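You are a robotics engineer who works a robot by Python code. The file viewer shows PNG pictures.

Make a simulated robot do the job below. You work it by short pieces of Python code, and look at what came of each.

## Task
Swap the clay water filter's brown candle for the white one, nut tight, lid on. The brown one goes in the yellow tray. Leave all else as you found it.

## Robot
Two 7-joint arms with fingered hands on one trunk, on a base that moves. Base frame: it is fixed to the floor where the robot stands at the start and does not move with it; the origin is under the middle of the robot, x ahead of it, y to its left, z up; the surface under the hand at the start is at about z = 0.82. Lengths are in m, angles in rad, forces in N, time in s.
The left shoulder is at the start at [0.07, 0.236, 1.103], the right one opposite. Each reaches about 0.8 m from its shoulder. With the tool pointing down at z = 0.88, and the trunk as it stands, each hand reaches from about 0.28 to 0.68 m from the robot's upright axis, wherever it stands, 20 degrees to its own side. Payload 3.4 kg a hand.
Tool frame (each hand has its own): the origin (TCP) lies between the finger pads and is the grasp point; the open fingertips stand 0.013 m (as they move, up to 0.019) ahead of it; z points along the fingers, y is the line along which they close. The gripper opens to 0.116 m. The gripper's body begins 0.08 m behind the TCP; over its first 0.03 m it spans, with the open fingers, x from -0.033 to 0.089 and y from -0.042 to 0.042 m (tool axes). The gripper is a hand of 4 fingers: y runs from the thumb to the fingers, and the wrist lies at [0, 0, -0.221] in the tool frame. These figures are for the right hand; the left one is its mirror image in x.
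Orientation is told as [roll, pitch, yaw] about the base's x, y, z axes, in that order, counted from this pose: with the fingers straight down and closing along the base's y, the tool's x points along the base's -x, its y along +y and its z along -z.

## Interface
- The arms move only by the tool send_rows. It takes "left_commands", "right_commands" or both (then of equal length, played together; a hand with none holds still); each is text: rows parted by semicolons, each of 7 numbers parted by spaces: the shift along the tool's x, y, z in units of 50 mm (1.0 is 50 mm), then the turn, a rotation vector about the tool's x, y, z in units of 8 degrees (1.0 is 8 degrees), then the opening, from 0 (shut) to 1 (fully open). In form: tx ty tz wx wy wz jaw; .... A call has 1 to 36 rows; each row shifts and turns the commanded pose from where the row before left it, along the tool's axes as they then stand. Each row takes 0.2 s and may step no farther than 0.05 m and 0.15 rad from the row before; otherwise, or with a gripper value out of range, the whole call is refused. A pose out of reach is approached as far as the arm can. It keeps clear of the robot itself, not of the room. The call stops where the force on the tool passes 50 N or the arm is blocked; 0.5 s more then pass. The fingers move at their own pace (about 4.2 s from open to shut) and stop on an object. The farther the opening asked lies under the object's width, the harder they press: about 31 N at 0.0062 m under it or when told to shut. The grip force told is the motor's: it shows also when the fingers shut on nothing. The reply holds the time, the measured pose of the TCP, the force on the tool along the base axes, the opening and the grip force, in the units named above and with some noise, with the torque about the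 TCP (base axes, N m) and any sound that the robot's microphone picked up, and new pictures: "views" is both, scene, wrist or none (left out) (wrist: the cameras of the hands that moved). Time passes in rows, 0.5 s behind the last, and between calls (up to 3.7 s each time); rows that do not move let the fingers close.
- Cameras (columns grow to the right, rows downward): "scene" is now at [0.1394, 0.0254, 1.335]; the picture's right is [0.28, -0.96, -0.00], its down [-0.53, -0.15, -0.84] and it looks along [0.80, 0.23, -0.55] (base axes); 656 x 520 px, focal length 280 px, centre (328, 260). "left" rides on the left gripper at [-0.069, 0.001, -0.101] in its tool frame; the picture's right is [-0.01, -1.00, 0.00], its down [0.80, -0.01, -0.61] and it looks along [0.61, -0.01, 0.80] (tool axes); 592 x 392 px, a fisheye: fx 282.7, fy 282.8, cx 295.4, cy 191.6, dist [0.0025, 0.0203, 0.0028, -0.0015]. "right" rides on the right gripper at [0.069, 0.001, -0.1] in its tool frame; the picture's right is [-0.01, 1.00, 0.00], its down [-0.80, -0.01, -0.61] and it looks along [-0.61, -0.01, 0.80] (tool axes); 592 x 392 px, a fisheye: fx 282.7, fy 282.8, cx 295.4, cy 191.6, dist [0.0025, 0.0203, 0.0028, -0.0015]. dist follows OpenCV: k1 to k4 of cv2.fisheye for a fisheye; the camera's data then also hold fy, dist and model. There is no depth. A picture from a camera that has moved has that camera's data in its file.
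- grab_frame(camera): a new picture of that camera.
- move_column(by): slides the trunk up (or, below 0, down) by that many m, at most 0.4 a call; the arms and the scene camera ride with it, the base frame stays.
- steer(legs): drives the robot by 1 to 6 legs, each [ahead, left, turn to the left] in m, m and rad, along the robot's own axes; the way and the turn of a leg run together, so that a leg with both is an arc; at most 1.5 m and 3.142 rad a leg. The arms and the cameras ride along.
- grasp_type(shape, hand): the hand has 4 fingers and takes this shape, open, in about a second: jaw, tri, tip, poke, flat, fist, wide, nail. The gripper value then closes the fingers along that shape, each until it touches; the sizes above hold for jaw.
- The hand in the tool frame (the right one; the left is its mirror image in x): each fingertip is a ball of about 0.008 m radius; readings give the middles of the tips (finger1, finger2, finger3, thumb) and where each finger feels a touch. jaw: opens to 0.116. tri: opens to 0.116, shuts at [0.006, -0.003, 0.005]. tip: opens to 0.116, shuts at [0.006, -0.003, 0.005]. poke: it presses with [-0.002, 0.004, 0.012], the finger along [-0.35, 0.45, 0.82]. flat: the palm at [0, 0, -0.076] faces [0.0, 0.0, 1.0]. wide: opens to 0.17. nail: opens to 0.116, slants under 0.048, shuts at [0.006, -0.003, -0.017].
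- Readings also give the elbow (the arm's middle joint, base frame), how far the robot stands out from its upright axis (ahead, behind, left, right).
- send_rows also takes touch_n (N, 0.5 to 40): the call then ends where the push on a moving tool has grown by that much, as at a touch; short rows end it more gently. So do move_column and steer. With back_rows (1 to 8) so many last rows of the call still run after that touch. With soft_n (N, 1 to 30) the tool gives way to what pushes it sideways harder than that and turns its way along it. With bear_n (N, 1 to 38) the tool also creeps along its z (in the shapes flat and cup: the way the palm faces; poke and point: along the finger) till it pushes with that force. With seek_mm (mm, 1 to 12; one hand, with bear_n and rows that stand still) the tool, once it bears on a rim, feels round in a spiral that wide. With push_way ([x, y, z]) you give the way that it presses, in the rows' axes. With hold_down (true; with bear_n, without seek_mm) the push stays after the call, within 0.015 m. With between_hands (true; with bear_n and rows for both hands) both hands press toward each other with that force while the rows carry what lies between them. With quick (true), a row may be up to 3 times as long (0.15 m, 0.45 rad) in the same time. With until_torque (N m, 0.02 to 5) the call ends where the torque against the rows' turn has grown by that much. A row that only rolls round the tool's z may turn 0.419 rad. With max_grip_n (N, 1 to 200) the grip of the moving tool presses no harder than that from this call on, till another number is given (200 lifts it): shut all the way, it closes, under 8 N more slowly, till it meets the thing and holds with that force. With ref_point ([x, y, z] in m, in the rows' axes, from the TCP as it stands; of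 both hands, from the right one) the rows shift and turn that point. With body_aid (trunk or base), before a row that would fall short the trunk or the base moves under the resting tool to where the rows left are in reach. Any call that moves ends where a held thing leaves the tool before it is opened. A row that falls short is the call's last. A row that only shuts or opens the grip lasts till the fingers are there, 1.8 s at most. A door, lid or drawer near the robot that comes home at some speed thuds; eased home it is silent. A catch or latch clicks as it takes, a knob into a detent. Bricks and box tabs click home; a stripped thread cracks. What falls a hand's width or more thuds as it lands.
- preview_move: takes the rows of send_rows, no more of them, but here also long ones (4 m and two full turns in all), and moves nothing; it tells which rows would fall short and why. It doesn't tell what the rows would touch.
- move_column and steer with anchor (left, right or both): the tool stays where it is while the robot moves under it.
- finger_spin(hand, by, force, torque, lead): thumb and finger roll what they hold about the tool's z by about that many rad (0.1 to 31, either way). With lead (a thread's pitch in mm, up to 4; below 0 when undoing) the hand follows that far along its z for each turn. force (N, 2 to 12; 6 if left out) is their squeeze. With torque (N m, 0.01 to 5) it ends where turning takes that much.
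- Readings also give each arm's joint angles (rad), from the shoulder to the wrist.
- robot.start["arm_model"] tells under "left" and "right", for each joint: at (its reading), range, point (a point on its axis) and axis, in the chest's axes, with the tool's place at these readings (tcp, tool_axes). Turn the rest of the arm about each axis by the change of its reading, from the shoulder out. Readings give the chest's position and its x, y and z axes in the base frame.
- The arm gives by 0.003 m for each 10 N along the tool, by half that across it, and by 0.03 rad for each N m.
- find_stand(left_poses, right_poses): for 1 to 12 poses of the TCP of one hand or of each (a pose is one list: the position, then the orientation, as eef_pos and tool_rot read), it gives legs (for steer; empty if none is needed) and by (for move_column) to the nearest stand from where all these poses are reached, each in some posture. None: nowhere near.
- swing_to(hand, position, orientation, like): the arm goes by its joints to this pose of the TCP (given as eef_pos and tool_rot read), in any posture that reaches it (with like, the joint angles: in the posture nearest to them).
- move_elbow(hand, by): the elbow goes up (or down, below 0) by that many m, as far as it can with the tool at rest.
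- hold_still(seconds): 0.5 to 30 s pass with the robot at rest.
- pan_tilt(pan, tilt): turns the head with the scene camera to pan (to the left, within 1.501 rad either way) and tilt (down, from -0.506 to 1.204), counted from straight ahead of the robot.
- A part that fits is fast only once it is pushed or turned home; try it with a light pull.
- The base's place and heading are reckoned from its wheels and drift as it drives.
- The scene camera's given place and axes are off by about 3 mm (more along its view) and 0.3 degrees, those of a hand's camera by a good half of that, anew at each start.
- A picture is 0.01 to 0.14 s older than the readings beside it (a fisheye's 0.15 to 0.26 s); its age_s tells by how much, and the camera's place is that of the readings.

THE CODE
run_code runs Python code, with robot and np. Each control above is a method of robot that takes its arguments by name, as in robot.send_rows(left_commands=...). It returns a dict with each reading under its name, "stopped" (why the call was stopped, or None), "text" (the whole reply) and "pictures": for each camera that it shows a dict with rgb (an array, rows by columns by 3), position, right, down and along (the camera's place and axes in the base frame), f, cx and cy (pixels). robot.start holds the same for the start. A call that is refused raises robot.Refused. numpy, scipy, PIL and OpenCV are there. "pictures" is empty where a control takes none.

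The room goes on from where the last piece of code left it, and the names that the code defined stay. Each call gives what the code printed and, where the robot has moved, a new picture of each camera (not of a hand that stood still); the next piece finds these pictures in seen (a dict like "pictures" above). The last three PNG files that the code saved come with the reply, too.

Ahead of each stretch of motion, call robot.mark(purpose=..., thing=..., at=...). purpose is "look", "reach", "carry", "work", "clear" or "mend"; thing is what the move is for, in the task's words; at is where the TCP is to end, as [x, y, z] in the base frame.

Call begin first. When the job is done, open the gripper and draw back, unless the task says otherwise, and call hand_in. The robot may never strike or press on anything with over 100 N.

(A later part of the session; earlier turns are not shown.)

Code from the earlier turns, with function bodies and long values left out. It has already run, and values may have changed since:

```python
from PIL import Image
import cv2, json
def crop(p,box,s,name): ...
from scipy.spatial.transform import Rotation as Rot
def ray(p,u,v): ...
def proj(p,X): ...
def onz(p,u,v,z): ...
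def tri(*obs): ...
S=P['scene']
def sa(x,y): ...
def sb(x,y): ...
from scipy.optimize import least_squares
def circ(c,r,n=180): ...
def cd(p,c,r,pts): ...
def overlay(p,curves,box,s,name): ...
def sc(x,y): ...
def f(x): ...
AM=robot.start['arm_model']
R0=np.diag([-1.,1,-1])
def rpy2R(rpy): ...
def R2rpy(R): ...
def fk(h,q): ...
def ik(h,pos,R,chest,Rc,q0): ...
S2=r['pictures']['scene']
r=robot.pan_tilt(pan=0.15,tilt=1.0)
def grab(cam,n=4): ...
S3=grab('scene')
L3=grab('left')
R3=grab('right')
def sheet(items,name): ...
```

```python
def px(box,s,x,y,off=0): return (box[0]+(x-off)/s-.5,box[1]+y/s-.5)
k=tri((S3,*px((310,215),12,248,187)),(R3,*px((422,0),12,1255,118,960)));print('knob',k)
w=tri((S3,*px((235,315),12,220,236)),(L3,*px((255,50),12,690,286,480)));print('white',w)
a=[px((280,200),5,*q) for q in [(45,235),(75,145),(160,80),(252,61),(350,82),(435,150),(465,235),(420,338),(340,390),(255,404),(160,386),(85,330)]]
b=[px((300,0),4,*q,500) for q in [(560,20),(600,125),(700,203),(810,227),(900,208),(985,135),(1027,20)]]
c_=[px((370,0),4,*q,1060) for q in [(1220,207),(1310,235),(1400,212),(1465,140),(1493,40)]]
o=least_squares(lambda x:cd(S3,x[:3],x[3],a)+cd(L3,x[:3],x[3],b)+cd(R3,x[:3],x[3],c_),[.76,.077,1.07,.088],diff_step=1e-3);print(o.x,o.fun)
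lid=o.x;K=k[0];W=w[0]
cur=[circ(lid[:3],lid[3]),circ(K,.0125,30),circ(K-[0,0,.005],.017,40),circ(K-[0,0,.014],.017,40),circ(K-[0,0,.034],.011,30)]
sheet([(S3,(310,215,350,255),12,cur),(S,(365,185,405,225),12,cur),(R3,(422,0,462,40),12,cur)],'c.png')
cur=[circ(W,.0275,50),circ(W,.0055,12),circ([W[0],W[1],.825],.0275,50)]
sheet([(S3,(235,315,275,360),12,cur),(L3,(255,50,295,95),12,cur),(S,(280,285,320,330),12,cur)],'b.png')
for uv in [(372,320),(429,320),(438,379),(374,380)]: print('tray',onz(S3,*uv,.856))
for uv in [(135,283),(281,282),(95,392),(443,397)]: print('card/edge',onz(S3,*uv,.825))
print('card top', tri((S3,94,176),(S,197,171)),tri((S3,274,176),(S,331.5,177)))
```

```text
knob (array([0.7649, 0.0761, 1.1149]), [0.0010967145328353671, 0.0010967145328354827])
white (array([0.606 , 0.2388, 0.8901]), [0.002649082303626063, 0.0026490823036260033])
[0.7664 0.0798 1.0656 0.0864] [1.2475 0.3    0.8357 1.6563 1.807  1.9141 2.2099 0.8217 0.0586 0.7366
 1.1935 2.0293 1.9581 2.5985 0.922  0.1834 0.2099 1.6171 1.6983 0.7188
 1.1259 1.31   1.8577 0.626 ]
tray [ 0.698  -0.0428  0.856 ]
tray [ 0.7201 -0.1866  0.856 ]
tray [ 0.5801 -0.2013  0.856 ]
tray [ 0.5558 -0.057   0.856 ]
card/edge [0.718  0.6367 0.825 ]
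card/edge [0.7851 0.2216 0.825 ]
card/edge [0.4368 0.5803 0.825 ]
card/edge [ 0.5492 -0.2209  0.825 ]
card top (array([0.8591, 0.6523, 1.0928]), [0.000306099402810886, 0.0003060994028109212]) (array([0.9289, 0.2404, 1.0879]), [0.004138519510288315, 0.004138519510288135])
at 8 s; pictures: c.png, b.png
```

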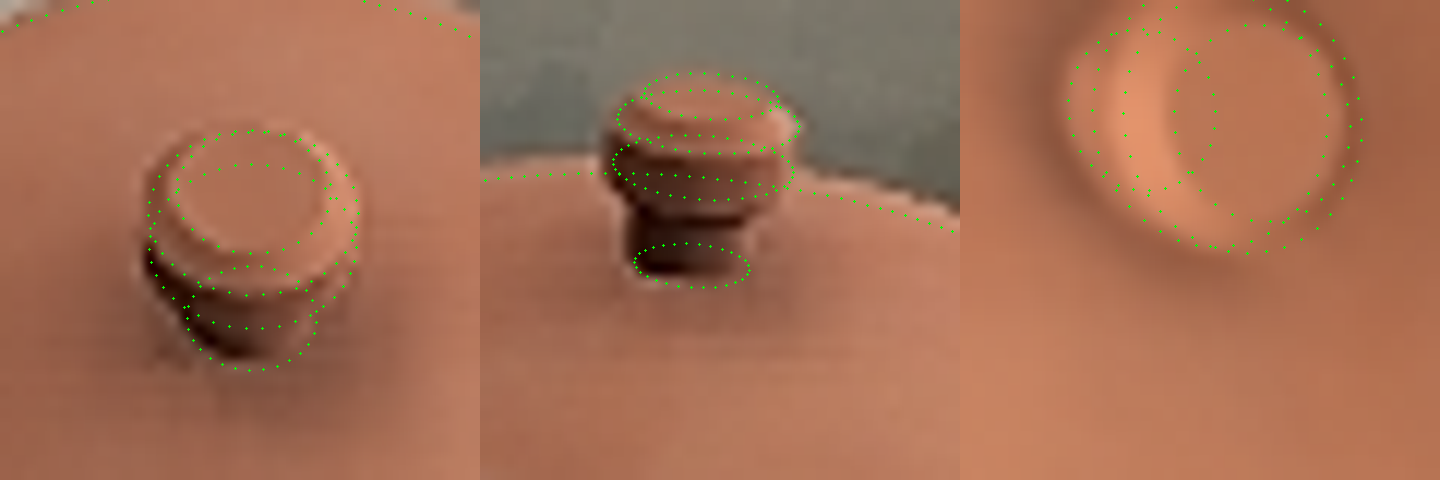

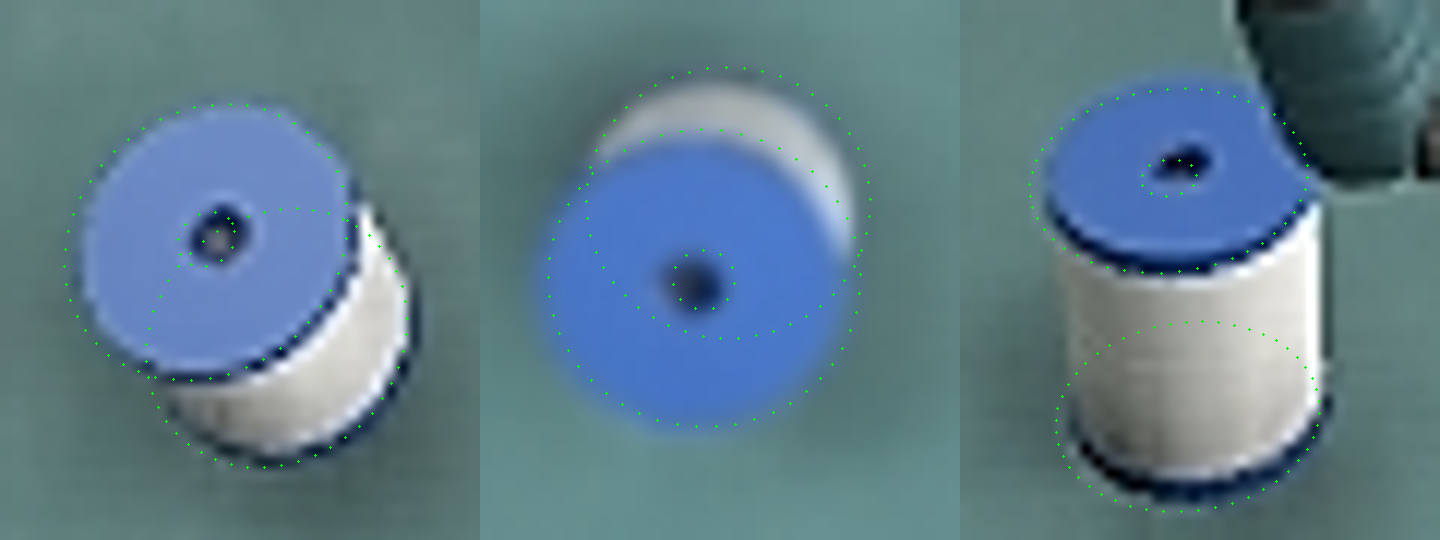

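```python
from scipy.spatial.transform import Slerp
from scipy.interpolate import CubicSpline
def state(n=5):
    rs=[robot.grab_frame(camera='left') for _ in range(n)]
    return rs
print(robot.grab_frame(camera='left').keys())
last=r
CMD={h:[np.array(r[h+'_eef_pos']),rpy2R(r[h+'_tool_rot']),1.0] for h in ('left','right')}
def rounded(pts,rad=0.05):
    pts=[np.array(p,float) for p in pts];out=[pts[0]]
    for i in range(1,len(pts)-1):
        a,b,c=pts[i-1],pts[i],pts[i+1]
        la,lc=np.linalg.norm(a-b),np.linalg.norm(c-b)
        ri=rad[i-1] if hasattr(rad,'__len__') else rad
        p0=b+(a-b)/la*min(ri,la*(.95 if i==1 else .5));p2=b+(c-b)/lc*min(ri,lc*(.95 if i==len(pts)-2 else .5))
        for t in np.linspace(0,1,20): out.append((1-t)**2*p0+2*t*(1-t)*b+t*t*p2)
    out.append(pts[-1]);return np.array(out)
def prof(n):
    k=np.arange(n)+.5;v=np.minimum(1,np.minimum(k,n-k)/2.5+.1);return np.cumsum(v)/v.sum()
def plan(h,pts,R=None,g=None,n=None,step=0.04,rad=0.05,astep=0.13,rspan=(0,1),start=None):
    p0,Rs,g0=start or CMD[h];R=Rs if R is None else R;g=g0 if g is None else g
    c=rounded([p0]+list(pts),rad);s=np.r_[0,np.cumsum(np.linalg.norm(np.diff(c,axis=0),axis=1)+1e-12)]
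    rv=Rot.from_matrix(Rs.T@R).as_rotvec();ang=np.linalg.norm(rv)/(rspan[1]-rspan[0])
    if n is None:
        n=1
        while np.diff(np.r_[0,prof(n)]).max()*s[-1]>step or np.diff(np.r_[0,prof(n)]).max()*ang>astep: n+=1
    return [(np.array([np.interp(u*s[-1],s,c[:,i]) for i in range(3)]),Rs@Rot.from_rotvec(rv*np.clip((u-rspan[0])/(rspan[1]-rspan[0]),0,1)).as_matrix(),g) for u in prof(n)]
def rows(h,poses):
    p,R,_=CMD[h];out=[]
    for q,Rq,g in poses:
        d=R.T@(q-p)/.05;w=Rot.from_matrix(R.T@Rq).as_rotvec()/np.radians(8)
        out.append(' '.join('%.5f'%x for x in [*d,*w,g]));p,R=q,Rq
    return '; '.join(out)
def show(r,hs=('left','right')):
    print('t',r['t'],'stopped:',r['stopped'])
    skip=('trunk travel','robot x','stands out','chest axes','head pan','t:')
    for l in r['text'].split('\n'):
        if l.startswith(skip) or any(l.startswith(o+'_') for o in ('left','right') if o not in hs): continue
        print('  ',l)
def run(left=None,right=None,quiet=False,**kw):
    global last
    d={h:list(p) for h,p in (('left',left),('right',right)) if p is not None}
    n=max(len(p) for p in d.values())
    for h in d: d[h]+= [d[h][-1]]*(n-len(d[h]))
    r=robot.send_rows(**{h+'_commands':rows(h,p) for h,p in d.items()},**kw);last=r
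    for h,p in d.items():
        CMD[h]=list(p[-1])
        if r['stopped'] or 'bear_n' in kw or 'soft_n' in kw: sync(h,r)
        if not quiet: print(h,'meas-cmd',np.array(r[h+'_eef_pos'])-p[-1][0])
    if not quiet: show(r,tuple(d))
    return r
def sync(h,r):
    CMD[h][0]=np.array(r[h+'_eef_pos']);CMD[h][1]=rpy2R(r[h+'_tool_rot'])
def prev(left=None,right=None):
    d={h:list(p) for h,p in (('left',left),('right',right)) if p is not None}
    n=max(len(p) for p in d.values())
    for h in d: d[h]+= [d[h][-1]]*(n-len(d[h]))
    print(robot.preview_move(**{h+'_commands':rows(h,p) for h,p in d.items()})['text'])
def Y(a): return rpy2R([0,0,a])
def G(w): return w/0.116
pl=plan('left',[(.765,.077,1.24),(.765,.077,1.145)],Y(0),G(.062),rad=.08)
prev(left=pl)
robot.mark(purpose='reach',thing='lid',at=[.765,.077,1.10])
r=run(left=pl)
L4=grab('left');S4=grab('scene')
cur=[circ(lid[:3],lid[3]),circ(K,.0125,30),circ(K-[0,0,.005],.017,40)]
sheet([(L4,(150,0,450,300),3,cur),(S4,(260,150,400,330),5,cur)],'a.png')
```

```text
dict_keys(['stopped', 'text', 'taken', 'pictures'])
every row is in reach
left fingertips at the last pose, as now bent (base frame): [[0.783, 0.143, 1.141], [0.745, 0.143, 1.141], [0.744, 0.011, 1.141], [0.782, 0.011, 1.141]]
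left meas-cmd [-0.0009  0.0003  0.0004]
t 11.1 stopped: None
   left_eef_pos: [0.7641, 0.0773, 1.1454]
   left_tool_rot: [0.0, 0.001, 0.004]
   left_contact_force: [1.9, -0.2, -0.4]
   left_wrist_torque: [-0.02, -0.04, -0.01]
   left_gripper_width: 0.0612
   left_finger_force: 0.1
   left_shape: jaw
   left_fingertips: [[-0.019, 0.0393, 0.005], [0.0184, 0.039, 0.0048], [0.0188, -0.0401, 0.0046], [-0.0186, -0.0392, 0.0055]]
   left_joint angles: [1.831, 0.452, -1.798, 1.695, -1.353, 1.433, -0.368]
   left_elbow: [0.6244, 0.3434, 1.4042]
   left joints allow a turn about the tool's z of: [2.618, -3.665]
   chest position: [0.3084, 0.018, 1.3434]
at 11 s; pictures: scene, left, a.png
```

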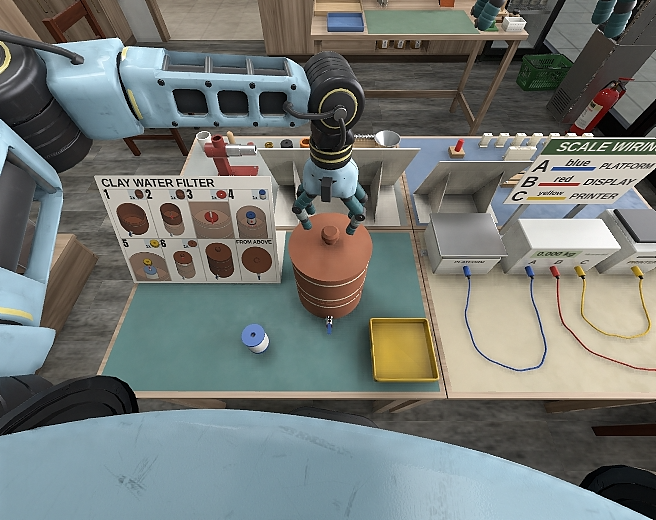

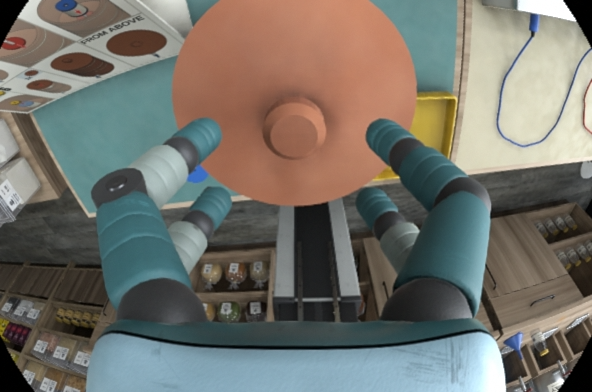

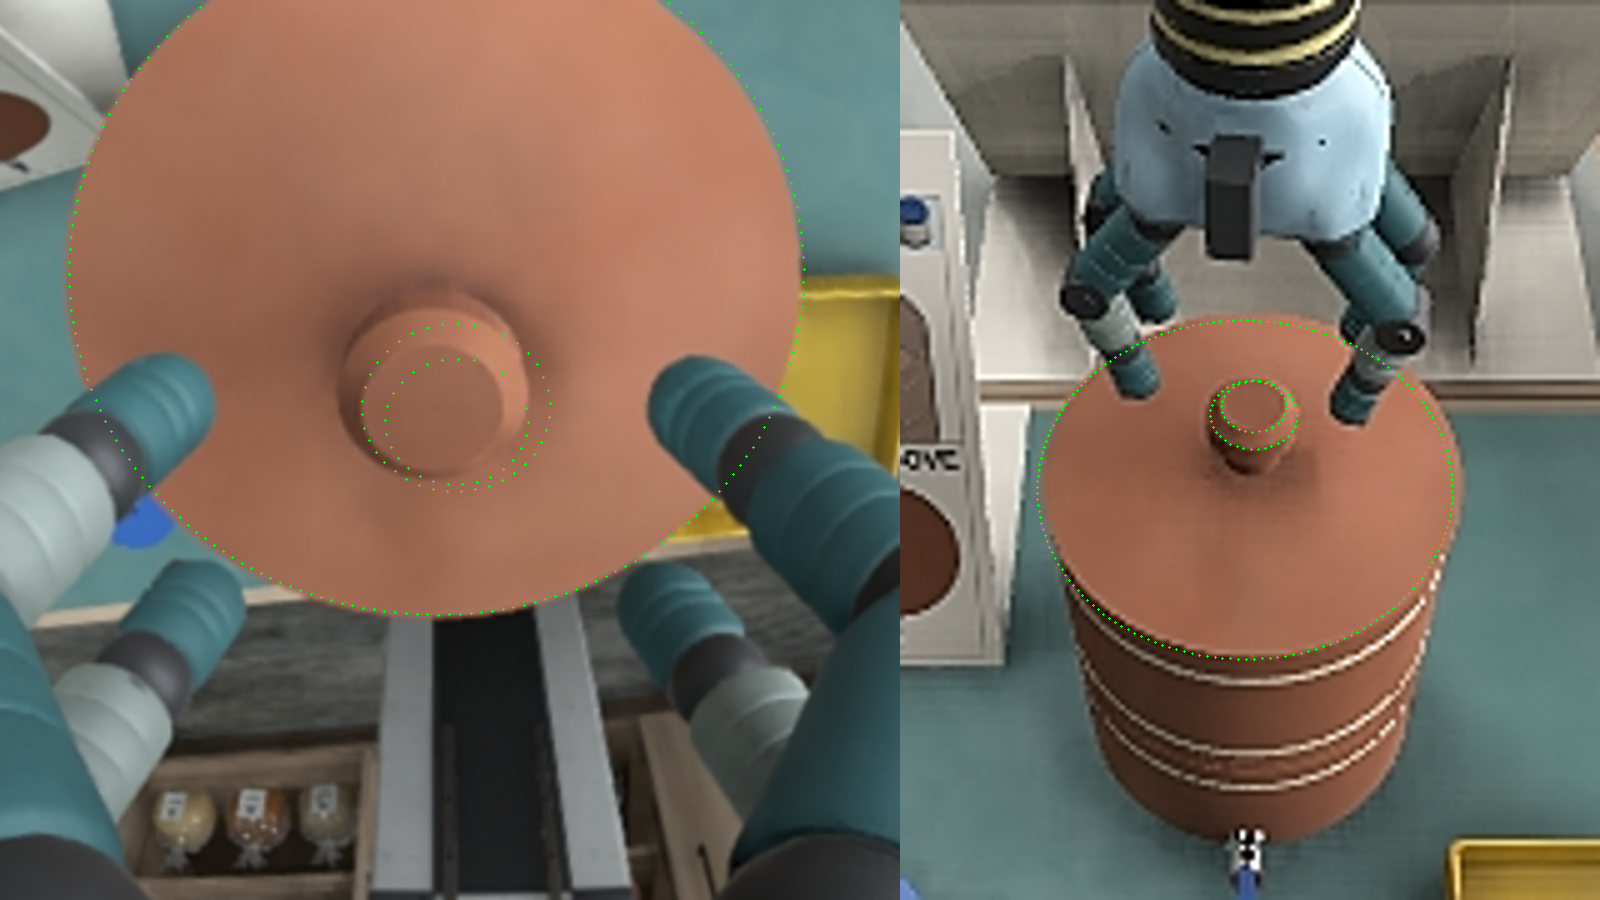

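```python
def ball(p,c,r,n=40):
    d=c-p['position'];d/=np.linalg.norm(d);a=np.cross(d,[1,0.1,0]);a/=np.linalg.norm(a);b=np.cross(d,a);t=np.linspace(0,2*np.pi,n)
    return c+r*(np.outer(np.cos(t),a)+np.outer(np.sin(t),b))
def tips(r,h): return np.array(r[h+'_eef_pos'])+np.array(r[h+'_fingertips'])@rpy2R(r[h+'_tool_rot']).T
print(L4['position'],seen['left']['position'],L4['along'],L4['right'])
T=tips(r,'left')
sheet([(L4,(170,80,420,250),6,[ball(L4,t,.008) for t in T])],'a.png')
sheet([(S4,(285,190,375,260),12,[ball(S4,t,.008) for t in T])],'b.png')
print(tri((S3,*px((310,215),12,248,187)),(R3,*px((422,0),12,1255,118,960)),(L4,*px((150,0),3,434,407))))
```

```text
[0.8332 0.0801 1.2479] [0.8332 0.0801 1.2479] [-0.6083 -0.0066 -0.7937] [ 0.0114 -0.9999 -0.0003]
(array([0.7661, 0.078 , 1.112 ]), [0.0016739466071305626, 0.0022413456129540764, 0.0021324192300467733])
at 11 s; pictures: a.png, b.png
```

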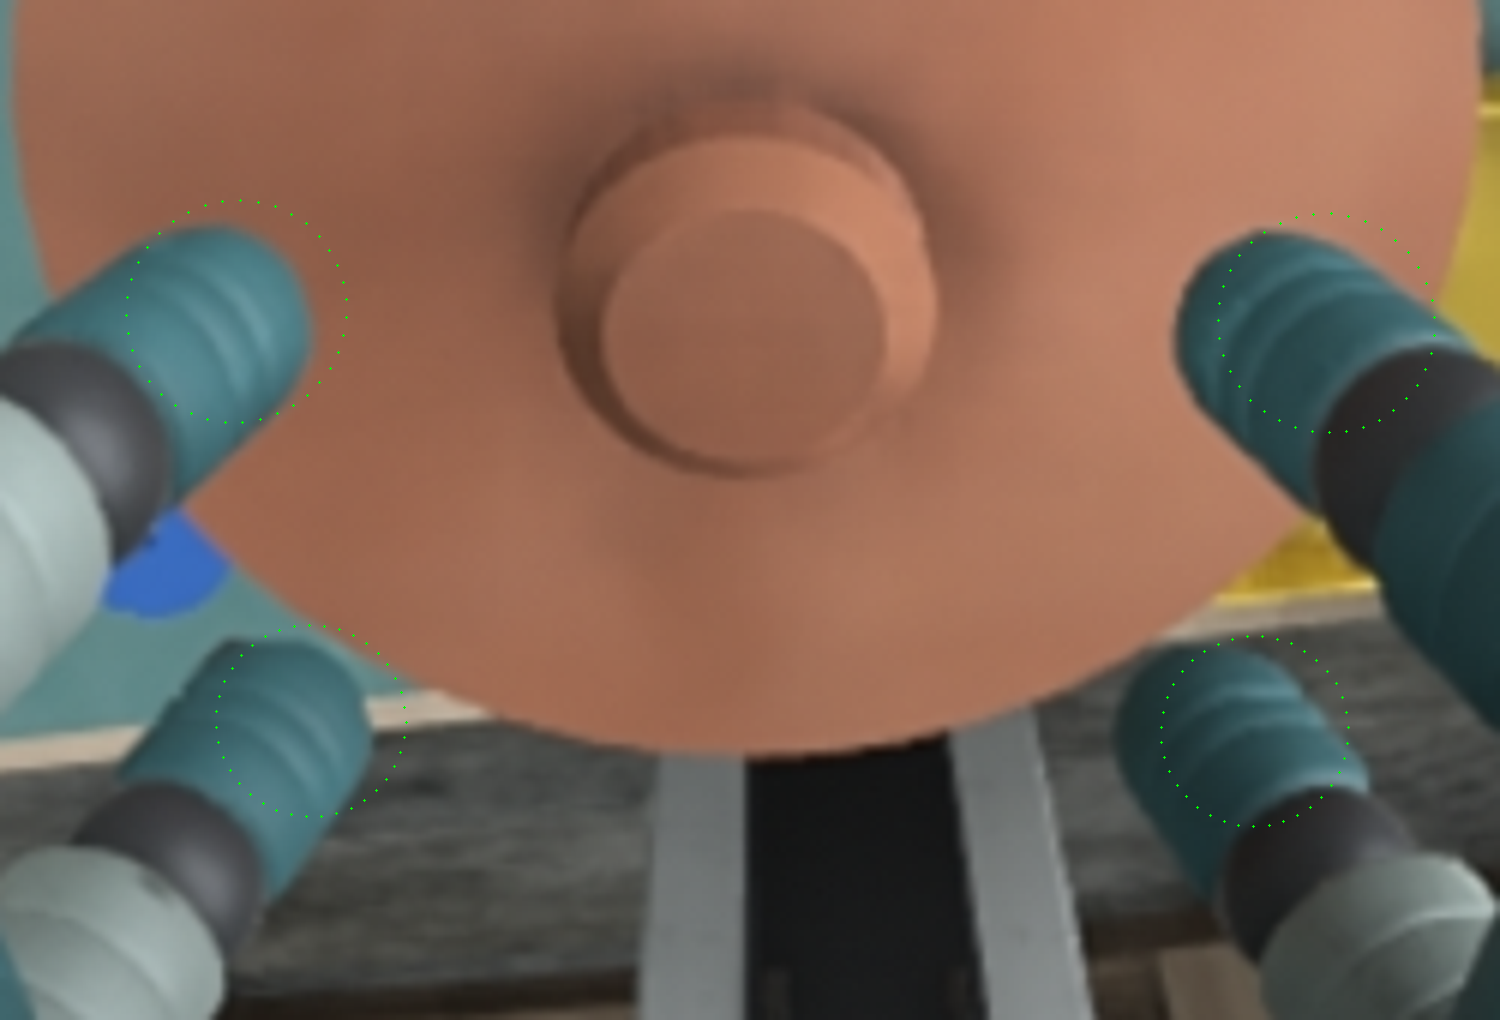

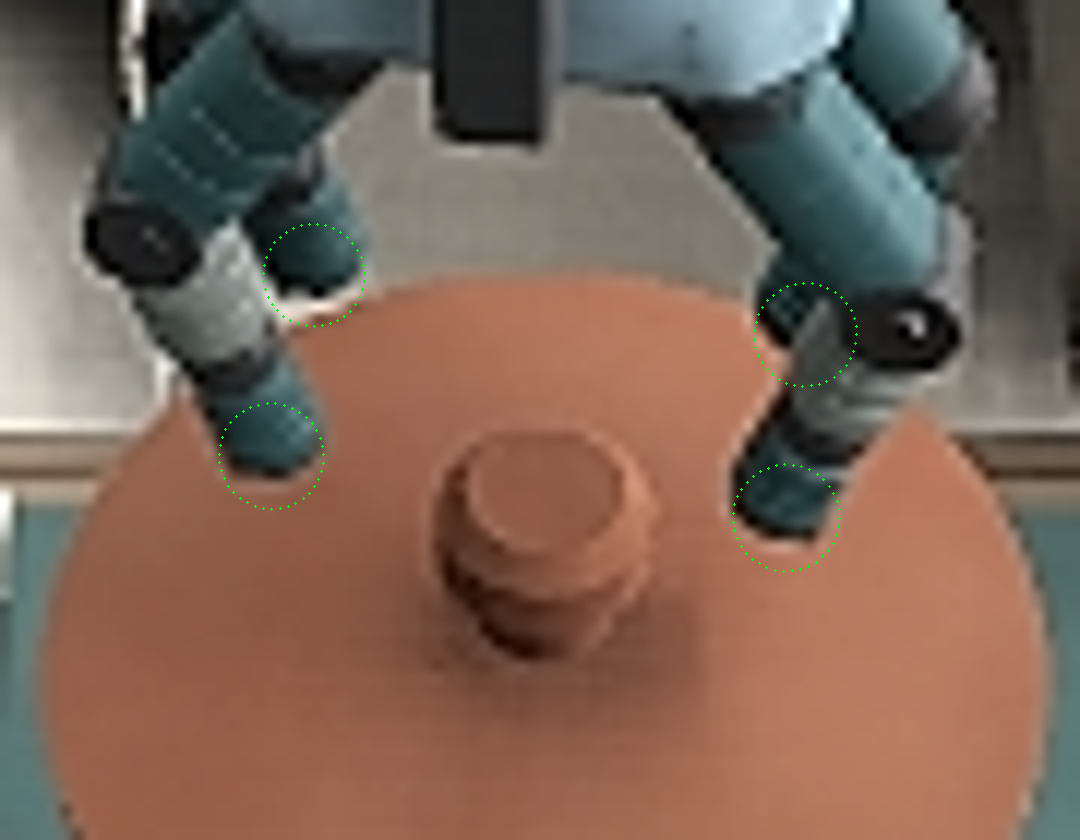

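```python
CC={'left':np.array([0,-.0028,0]),'right':np.zeros(3)}
def hgrab(h,n=4):
    p=grab(h,n);p['position']=p['position']+CMD[h][1]@CC[h];return p
def stay(h,g,n=1): return [(CMD[h][0].copy(),CMD[h][1],g)]*n
robot.mark(purpose='reach',thing='lid',at=[.767,.077,1.103])
pl=plan('left',[(.7672,.077,1.103)],g=G(.04),n=5)
pl+=[(pl[-1][0],pl[-1][1],0.0)]
r=run(left=pl,max_grip_n=25)
```

```text
left meas-cmd [-0.0011 -0.0005  0.0006]
t 15.6 stopped: None
   left_eef_pos: [0.7661, 0.0765, 1.1036]
   left_tool_rot: [0.0, 0.002, 0.004]
   left_contact_force: [0.8, 0.0, -2.7]
   left_wrist_torque: [0.01, 0.07, 0.0]
   left_gripper_width: 0.0135
   left_finger_force: 23.9
   left_shape: jaw
   left_fingertips: [[-0.0186, 0.012, 0.0023], [0.0191, 0.0139, 0.0039], [0.02, -0.014, 0.0043], [-0.0196, -0.0111, 0.0033]]
   left_touch: [[-0.0153, 0.009, 0.003], [0.0145, 0.0112, 0.0038], [0.0153, -0.0102, 0.004], [-0.0155, -0.0082, 0.0032]]
   left_joint angles: [1.761, 0.44, -1.841, 1.689, -1.419, 1.367, -0.36]
   left_elbow: [0.6316, 0.3436, 1.3827]
   left joints allow a turn about the tool's z of: [2.618, -3.665]
   chest position: [0.3084, 0.018, 1.3437]
at 16 s; pictures: scene, left
```

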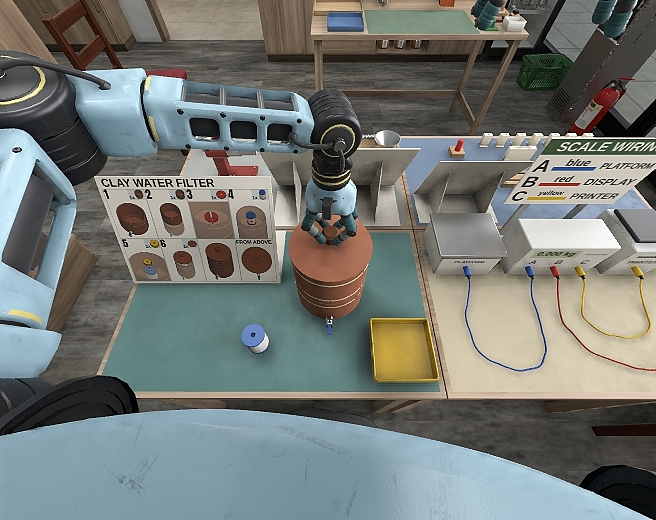

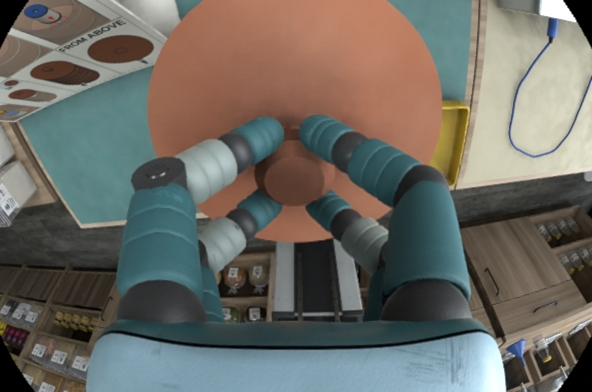

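```python
L5=hgrab('left');S5=grab('scene');lid_grip=np.array(r['left_eef_pos'])
pl=plan('left',[(.7672,.077,1.17),(.60,.42,1.13),(.60,.42,.895)],rad=[.04,.13],step=.035)
pr=stay('right',1.0,6)+plan('right',[(.766,.077,1.26),(.766,.077,1.13)],Y(0),G(.066),rad=.09,step=.035)
print(len(pl),len(pr));print(np.array([p[0] for p in pl]))
prev(pl,pr)
```

```text
20 20
[[0.7672 0.077  1.1134]
 [0.767  0.0774 1.1377]
 [0.7587 0.0945 1.1643]
 [0.7436 0.1254 1.1644]
 [0.7284 0.1565 1.1607]
 [0.7133 0.1876 1.1571]
 [0.6982 0.2186 1.1535]
 [0.683  0.2497 1.1499]
 [0.6679 0.2808 1.1462]
 [0.6527 0.3118 1.1424]
 [0.6379 0.3422 1.1347]
 [0.6242 0.3704 1.12  ]
 [0.6128 0.3938 1.0972]
 [0.6051 0.4095 1.0673]
 [0.6011 0.4177 1.0339]
 [0.6    0.42   0.9992]
 [0.6    0.42   0.9645]
 [0.6    0.42   0.9297]
 [0.6    0.42   0.9054]
 [0.6    0.42   0.895 ]]
every row is in reach
left fingertips at the last pose, as now bent (base frame): [[0.618, 0.433, 0.893], [0.58, 0.435, 0.892], [0.58, 0.407, 0.892], [0.619, 0.411, 0.893]]
right fingertips at the last pose, as now bent (base frame): [[0.746, 0.141, 1.125], [0.784, 0.141, 1.125], [0.783, 0.009, 1.125], [0.745, 0.009, 1.125]]
at 16 s; pictures: scene
```

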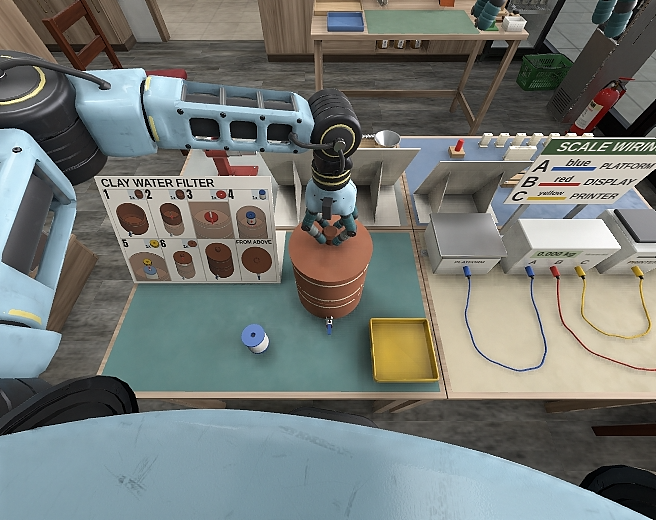

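```python
pl=[(np.array([.7672,.077,1.107]),Y(0),0.),(np.array([.7672,.077,1.118]),Y(0),0.)]+pl[1:]
pr=stay('right',1.0,7)+plan('right',[(.766,.077,1.27),(.766,.077,1.155)],Y(0),G(.066),rad=.09,step=.035)
robot.mark(purpose='carry',thing='lid',at=[.60,.42,.875])
r=run(pl,pr)
S6=grab('scene');R6=hgrab('right');L6=hgrab('left')
sheet([(S6,(280,200,380,300),8,[]),(S6,(130,280,290,390),4,[circ([.6,.42,.858],.0865)])],'a.png')
sheet([(R6,(170,0,420,250),5,[ball(R6,t,.008) for t in tips(r,'right')])],'b.png')
```

```text
left meas-cmd [-0.0017  0.0005  0.0004]
right meas-cmd [-0.0025 -0.0008  0.0002]
t 21.3 stopped: None
   left_eef_pos: [0.5983, 0.4205, 0.8954]
   left_tool_rot: [-0.002, 0.002, 0.004]
   left_contact_force: [0.8, -0.5, -4.8]
   left_wrist_torque: [0.0, 0.02, -0.01]
   left_gripper_width: 0.0136
   left_finger_force: 25.1
   left_shape: jaw
   left_fingertips: [[-0.0186, 0.012, 0.0023], [0.0185, 0.0129, 0.0044], [0.0182, -0.0126, 0.0049], [-0.0199, -0.0092, 0.0019]]
   left_touch: [[-0.0146, 0.0086, 0.0034], [0.014, 0.0113, 0.0037], [0.0156, -0.0095, 0.0041], [-0.0167, -0.0075, 0.0021]]
   left_joint angles: [1.511, 1.559, -2.302, 2.023, -1.988, 0.876, -0.953]
   left_elbow: [0.399, 0.5268, 1.3221]
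   right_eef_pos: [0.7635, 0.0762, 1.1552]
   right_tool_rot: [-0.002, 0.002, 0.002]
   right_contact_force: [1.3, 1.2, -0.9]
   right_wrist_torque: [0.02, 0.03, 0.0]
   right_gripper_width: 0.0649
   right_finger_force: 0.0
   right_shape: jaw
   right_fingertips: [[0.0199, 0.0405, 0.0038], [-0.019, 0.0394, 0.0037], [-0.0179, -0.041, 0.0042], [0.0187, -0.0411, 0.0051]]
   right_joint angles: [1.972, 0.021, -1.948, 1.365, -1.089, 1.321, 2.777]
   right_elbow: [0.6308, -0.1969, 1.4407]
   left joints allow a turn about the tool's z of: [1.92, -3.84]
   right joints allow a turn about the tool's z of: [0.524, -5.76]
   chest position: [0.3074, 0.0201, 1.3429]
at 21 s; pictures: scene, right, left, a.png, b.png
```

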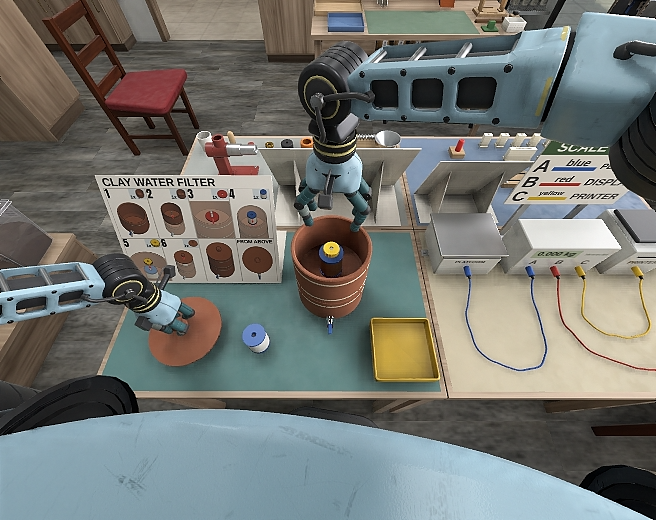

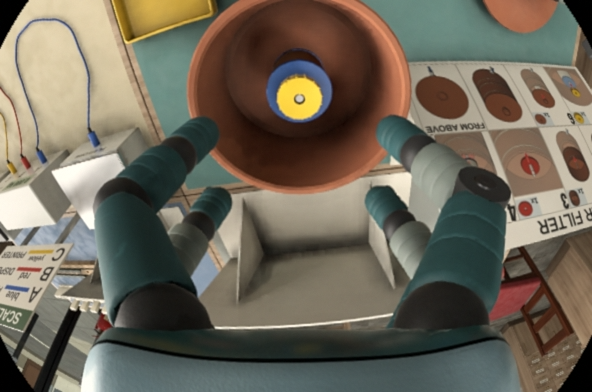

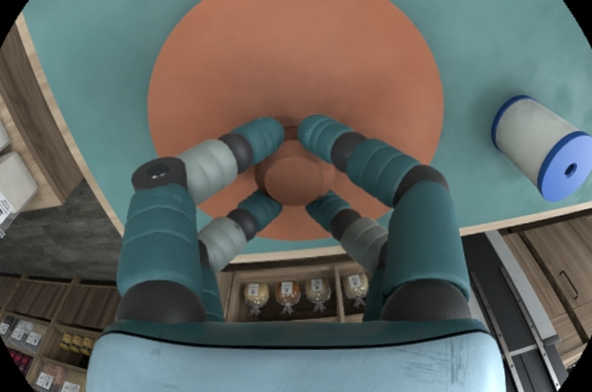

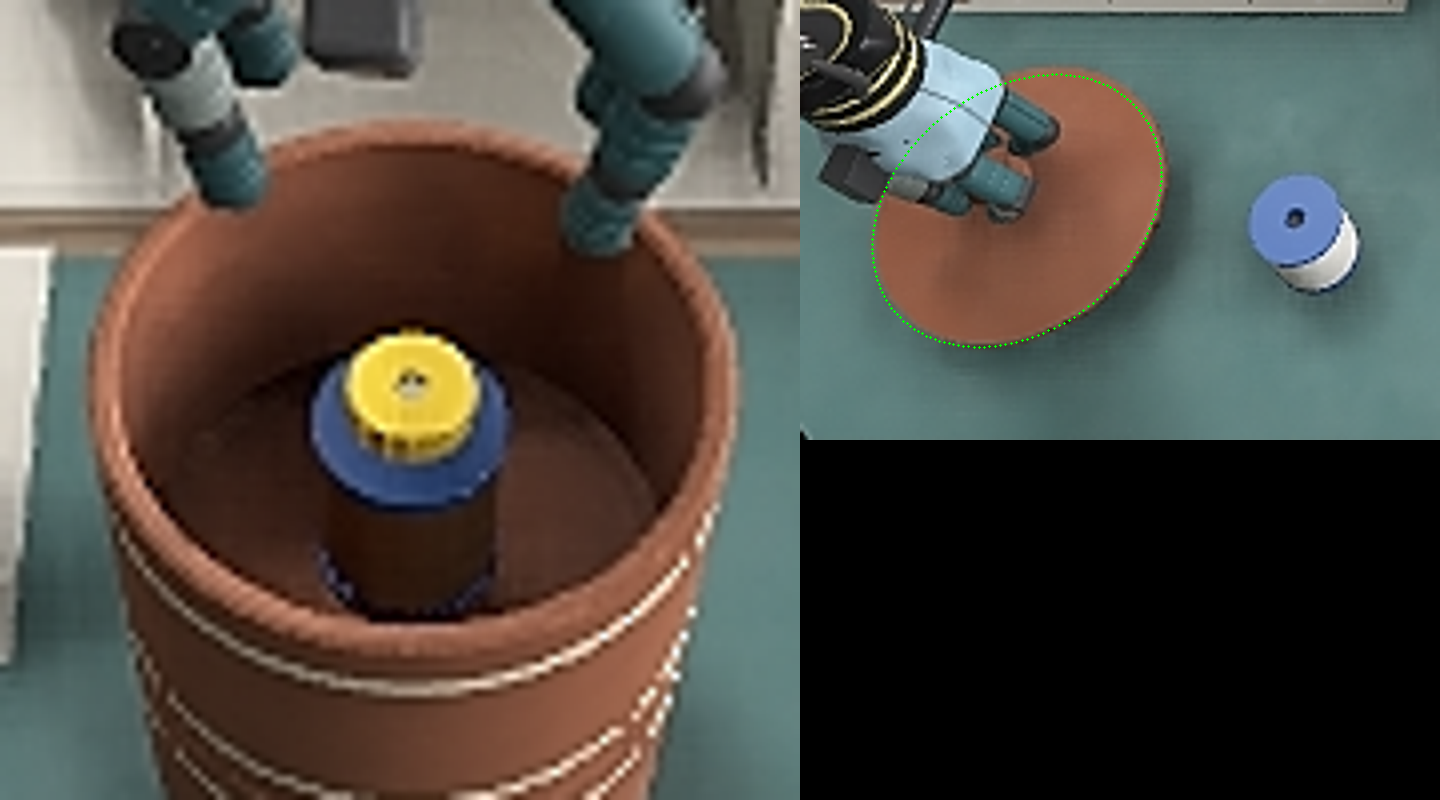

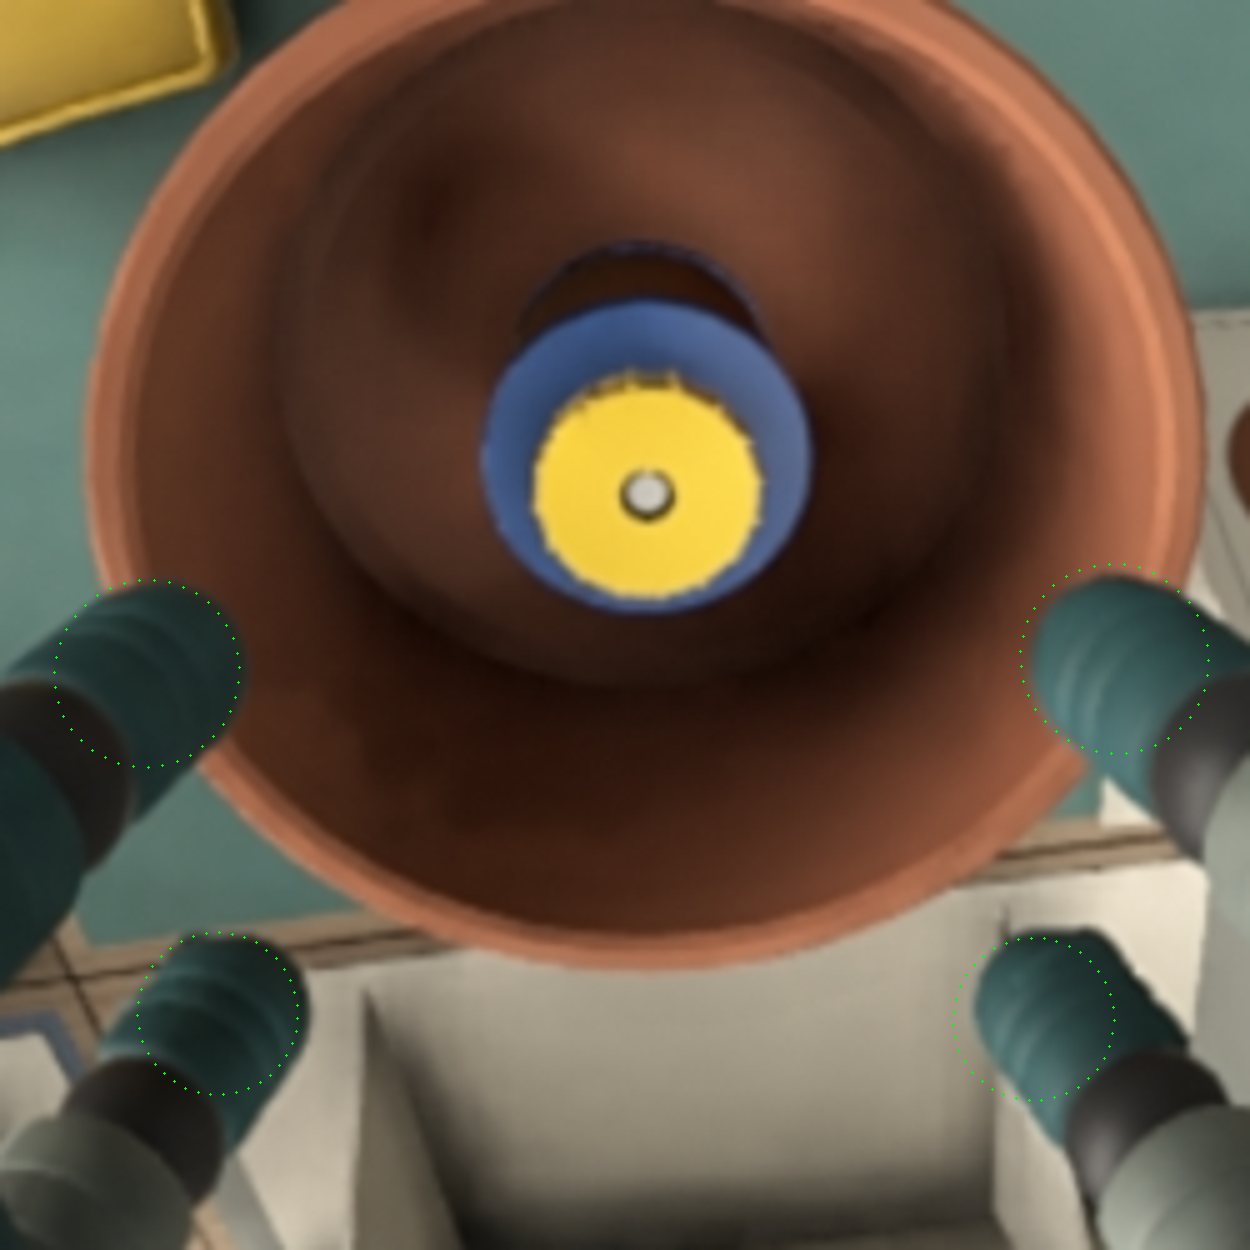

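```python
from scipy.ndimage import map_coordinates,gaussian_filter1d
def edgepts(p,c,r,feat,w=0.003,ang=(0,360),n=60,sign=-1):
    img=feat(p['rgb'].astype(float));out=[]
    for a in np.radians(np.linspace(*ang,n,endpoint=False)):
        rs=np.linspace(r-w,r+w,61);q=proj(p,np.array(c)+np.outer(rs,[np.cos(a),np.sin(a),0]))
        if q.min()<1: continue
        v=map_coordinates(img,[q[:,1],q[:,0]],order=3,mode='nearest');g=gaussian_filter1d(v,3,order=1,mode='nearest')*sign
        i=np.argmax(g)
        if 2<i<58: out.append(q[i])
    return np.array(out)
def cres(p,c,r,pts): return [np.linalg.norm(onz(p,u,v,c[2])[:2]-c[:2])-r for u,v in pts]
def cfit(p,pts,c,r,fix='r'):
    if fix=='r': o=least_squares(lambda x:cres(p,x,r,pts),c,loss='soft_l1',f_scale=.0003);return o.x,r,np.std(o.fun)
    o=least_squares(lambda x:cres(p,np.r_[x[:2],c[2]],x[2],pts),[c[0],c[1],r],loss='soft_l1',f_scale=.0003);return np.r_[o.x[:2],c[2]],o.x[2],np.std(o.fun)
yel=lambda a:(a[...,0]+a[...,1])/2-a[...,2]
blu=lambda a:a[...,2]-(a[...,0]+a[...,1])/2
CC['right']=np.array([0,-.001,0]);R6['position']=R6['position']+[0,-.001,0]
N=tri((S6,*px((280,200),8,412,383)),(R6,*px((170,0),5,647,494)));print('nut',N);N=N[0]
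for z in (N[2]-.003,N[2],N[2]+.003):
    print(cfit(R6,edgepts(R6,N,.018,yel),[N[0],N[1],z],.018,'z'))
e=edgepts(R6,N-[0,0,.015],.027,blu,ang=(40,320))
for z in (N[2]-.012,N[2]-.015,N[2]-.018): print('candle',cfit(R6,e,[N[0],N[1],z],.027,'z'))
robot.mark(purpose='carry',thing='lid',at=[.60,.42,.872])
r=run(left=[(np.array([.6,.42,z]),Y(0),0.) for z in np.arange(.891,.858,-.004)],touch_n=3)
```

```text
nut (array([0.7586, 0.0766, 1.0668]), [0.0008016579283919487, 0.0008016579283918388])
(array([0.7592, 0.0771, 1.0638]), np.float64(0.016195104410611047), np.float64(0.00032602688085640164))
(array([0.7583, 0.0771, 1.0668]), np.float64(0.01594196844755703), np.float64(0.0003208956330783652))
(array([0.7573, 0.077 , 1.0698]), np.float64(0.01568883098432871), np.float64(0.0003157648248125714))
candle (array([0.7575, 0.0771, 1.0548]), np.float64(0.02457539275470181), np.float64(0.00011348724115752366))
candle (array([0.7584, 0.0771, 1.0518]), np.float64(0.024942597670191708), np.float64(0.00011519006226316316))
candle (array([0.7594, 0.0772, 1.0488]), np.float64(0.02530980424796416), np.float64(0.0001168932202606351))
left meas-cmd [0.0014 0.0013 0.0146]
t 23.4 stopped: stopped in row 8 (left hand): the force on the tool changed by as much as was asked; the commanded pose now lies on the row's line, as far along as the tool got
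   left_eef_pos: [0.6014, 0.4213, 0.8736]
   left_tool_rot: [0.0, 0.005, 0.001]
   left_contact_force: [0.3, -0.2, -4.7]
   left_wrist_torque: [0.01, 0.06, -0.01]
   left_gripper_width: 0.014
   left_finger_force: 25.6
   left_shape: jaw
   left_fingertips: [[-0.0186, 0.012, 0.0023], [0.0192, 0.0132, 0.0026], [0.0182, -0.0126, 0.0049], [-0.0199, -0.0092, 0.0019]]
   left_touch: [[-0.0154, 0.0088, 0.0031], [0.0137, 0.011, 0.0029], [0.0151, -0.0098, 0.0034], [-0.0162, -0.0077, 0.0019]]
   left_joint angles: [1.274, 1.494, -2.126, 1.958, -2.004, 0.815, -0.923]
   left_elbow: [0.4103, 0.5239, 1.3168]
   left joints allow a turn about the tool's z of: [2.094, -3.84]
   chest position: [0.3078, 0.0202, 1.3425]
   stopped in row 8 (left hand): the force on the tool changed by as much as was asked; the commanded pose now lies on the row's line, as far along as the tool got
at 23 s; pictures: scene, left
```

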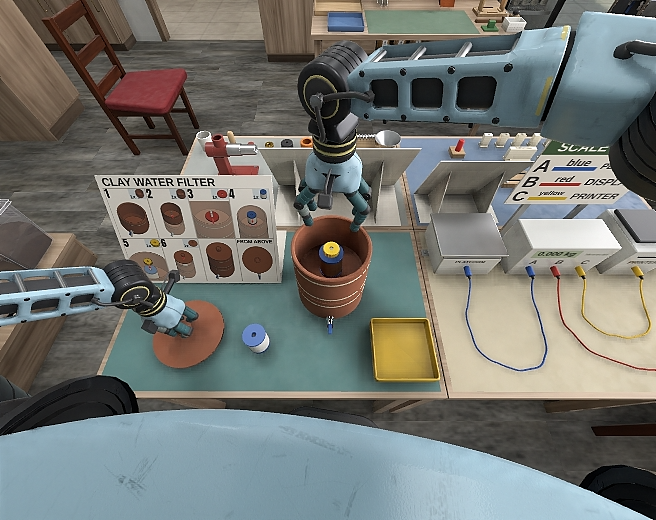

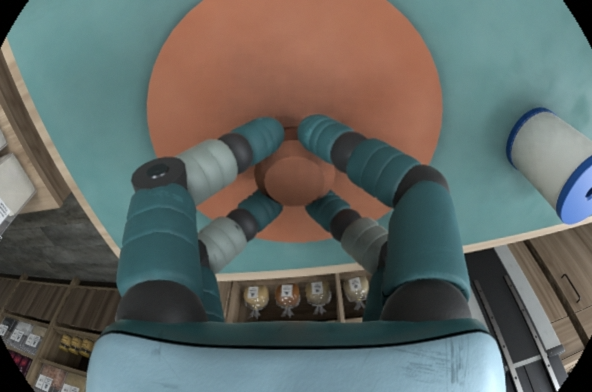

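```python
L7=hgrab('left')
p0=CMD['left'][0]-[0,0,.0012];lid_set=p0.copy()
robot.mark(purpose='clear',thing='lid',at=[.72,.275,1.12])
pl=[(p0,CMD['left'][1],0.),(p0,CMD['left'][1],G(.04))]
pl+=plan('left',[p0+[0,0,.16],(.72,.275,1.12)],Y(np.pi/2),G(.056),rad=.09,rspan=(.12,1),start=pl[-1],astep=.145)
pr=stay('right',G(.066),len(pl)-7)+plan('right',[(.7635,.077,1.085)],Y(0),G(.04),n=7)
print(len(pl));prev(pl,pr)
r=run(pl,pr)
S8=grab('scene');R8=hgrab('right');L8=hgrab('left')
sheet([(R8,(190,40,410,250),5,[ball(R8,t,.008) for t in tips(r,'right')])],'b.png')
sheet([(L8,(140,130,360,330),5,[ball(L8,t,.008) for t in tips(r,'right')])],'a.png')
```

```text
17
every row is in reach
left fingertips at the last pose, as now bent (base frame): [[0.704, 0.293, 1.119], [0.703, 0.255, 1.119], [0.729, 0.255, 1.118], [0.725, 0.294, 1.12]]
right fingertips at the last pose, as now bent (base frame): [[0.742, 0.116, 1.082], [0.78, 0.116, 1.082], [0.78, 0.035, 1.082], [0.742, 0.035, 1.081]]
left meas-cmd [-0.0059 -0.0013  0.0016]
right meas-cmd [-0.0043 -0.0003  0.    ]
t 27.9 stopped: None
   left_eef_pos: [0.7141, 0.2737, 1.1216]
   left_tool_rot: [0.0, -0.002, 1.566]
   left_contact_force: [0.1, -0.6, 0.0]
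   left_wrist_torque: [0.0, -0.01, -0.04]
   left_gripper_width: 0.0559
   left_finger_force: 0.1
   left_shape: jaw
   left_fingertips: [[-0.0189, 0.0358, 0.0056], [0.0193, 0.0353, 0.0039], [0.0187, -0.0358, 0.0047], [-0.0188, -0.0359, 0.0056]]
   left_joint angles: [1.677, 1.175, -1.681, 2.101, -1.546, 1.541, 0.918]
   left_elbow: [0.5073, 0.4961, 1.3524]
   right_eef_pos: [0.7592, 0.0767, 1.085]
   right_tool_rot: [-0.002, 0.002, 0.002]
   right_contact_force: [0.5, -0.1, -0.4]
   right_wrist_torque: [-0.02, 0.0, 0.02]
   right_gripper_width: 0.039
   right_finger_force: 0.1
   right_shape: jaw
   right_fingertips: [[0.0193, 0.0279, 0.0052], [-0.0196, 0.0277, 0.0052], [-0.018, -0.0288, 0.0054], [0.0193, -0.0279, 0.0052]]
   right_joint angles: [1.866, -0.016, -2.033, 1.374, -1.164, 1.196, 2.812]
   right_elbow: [0.6395, -0.1876, 1.4097]
   left joints allow a turn about the tool's z of: [3.84, -2.094]
   right joints allow a turn about the tool's z of: [0.175, -5.76]
   chest position: [0.3079, 0.0203, 1.3416]
at 28 s; pictures: scene, right, left, b.png, a.png
```

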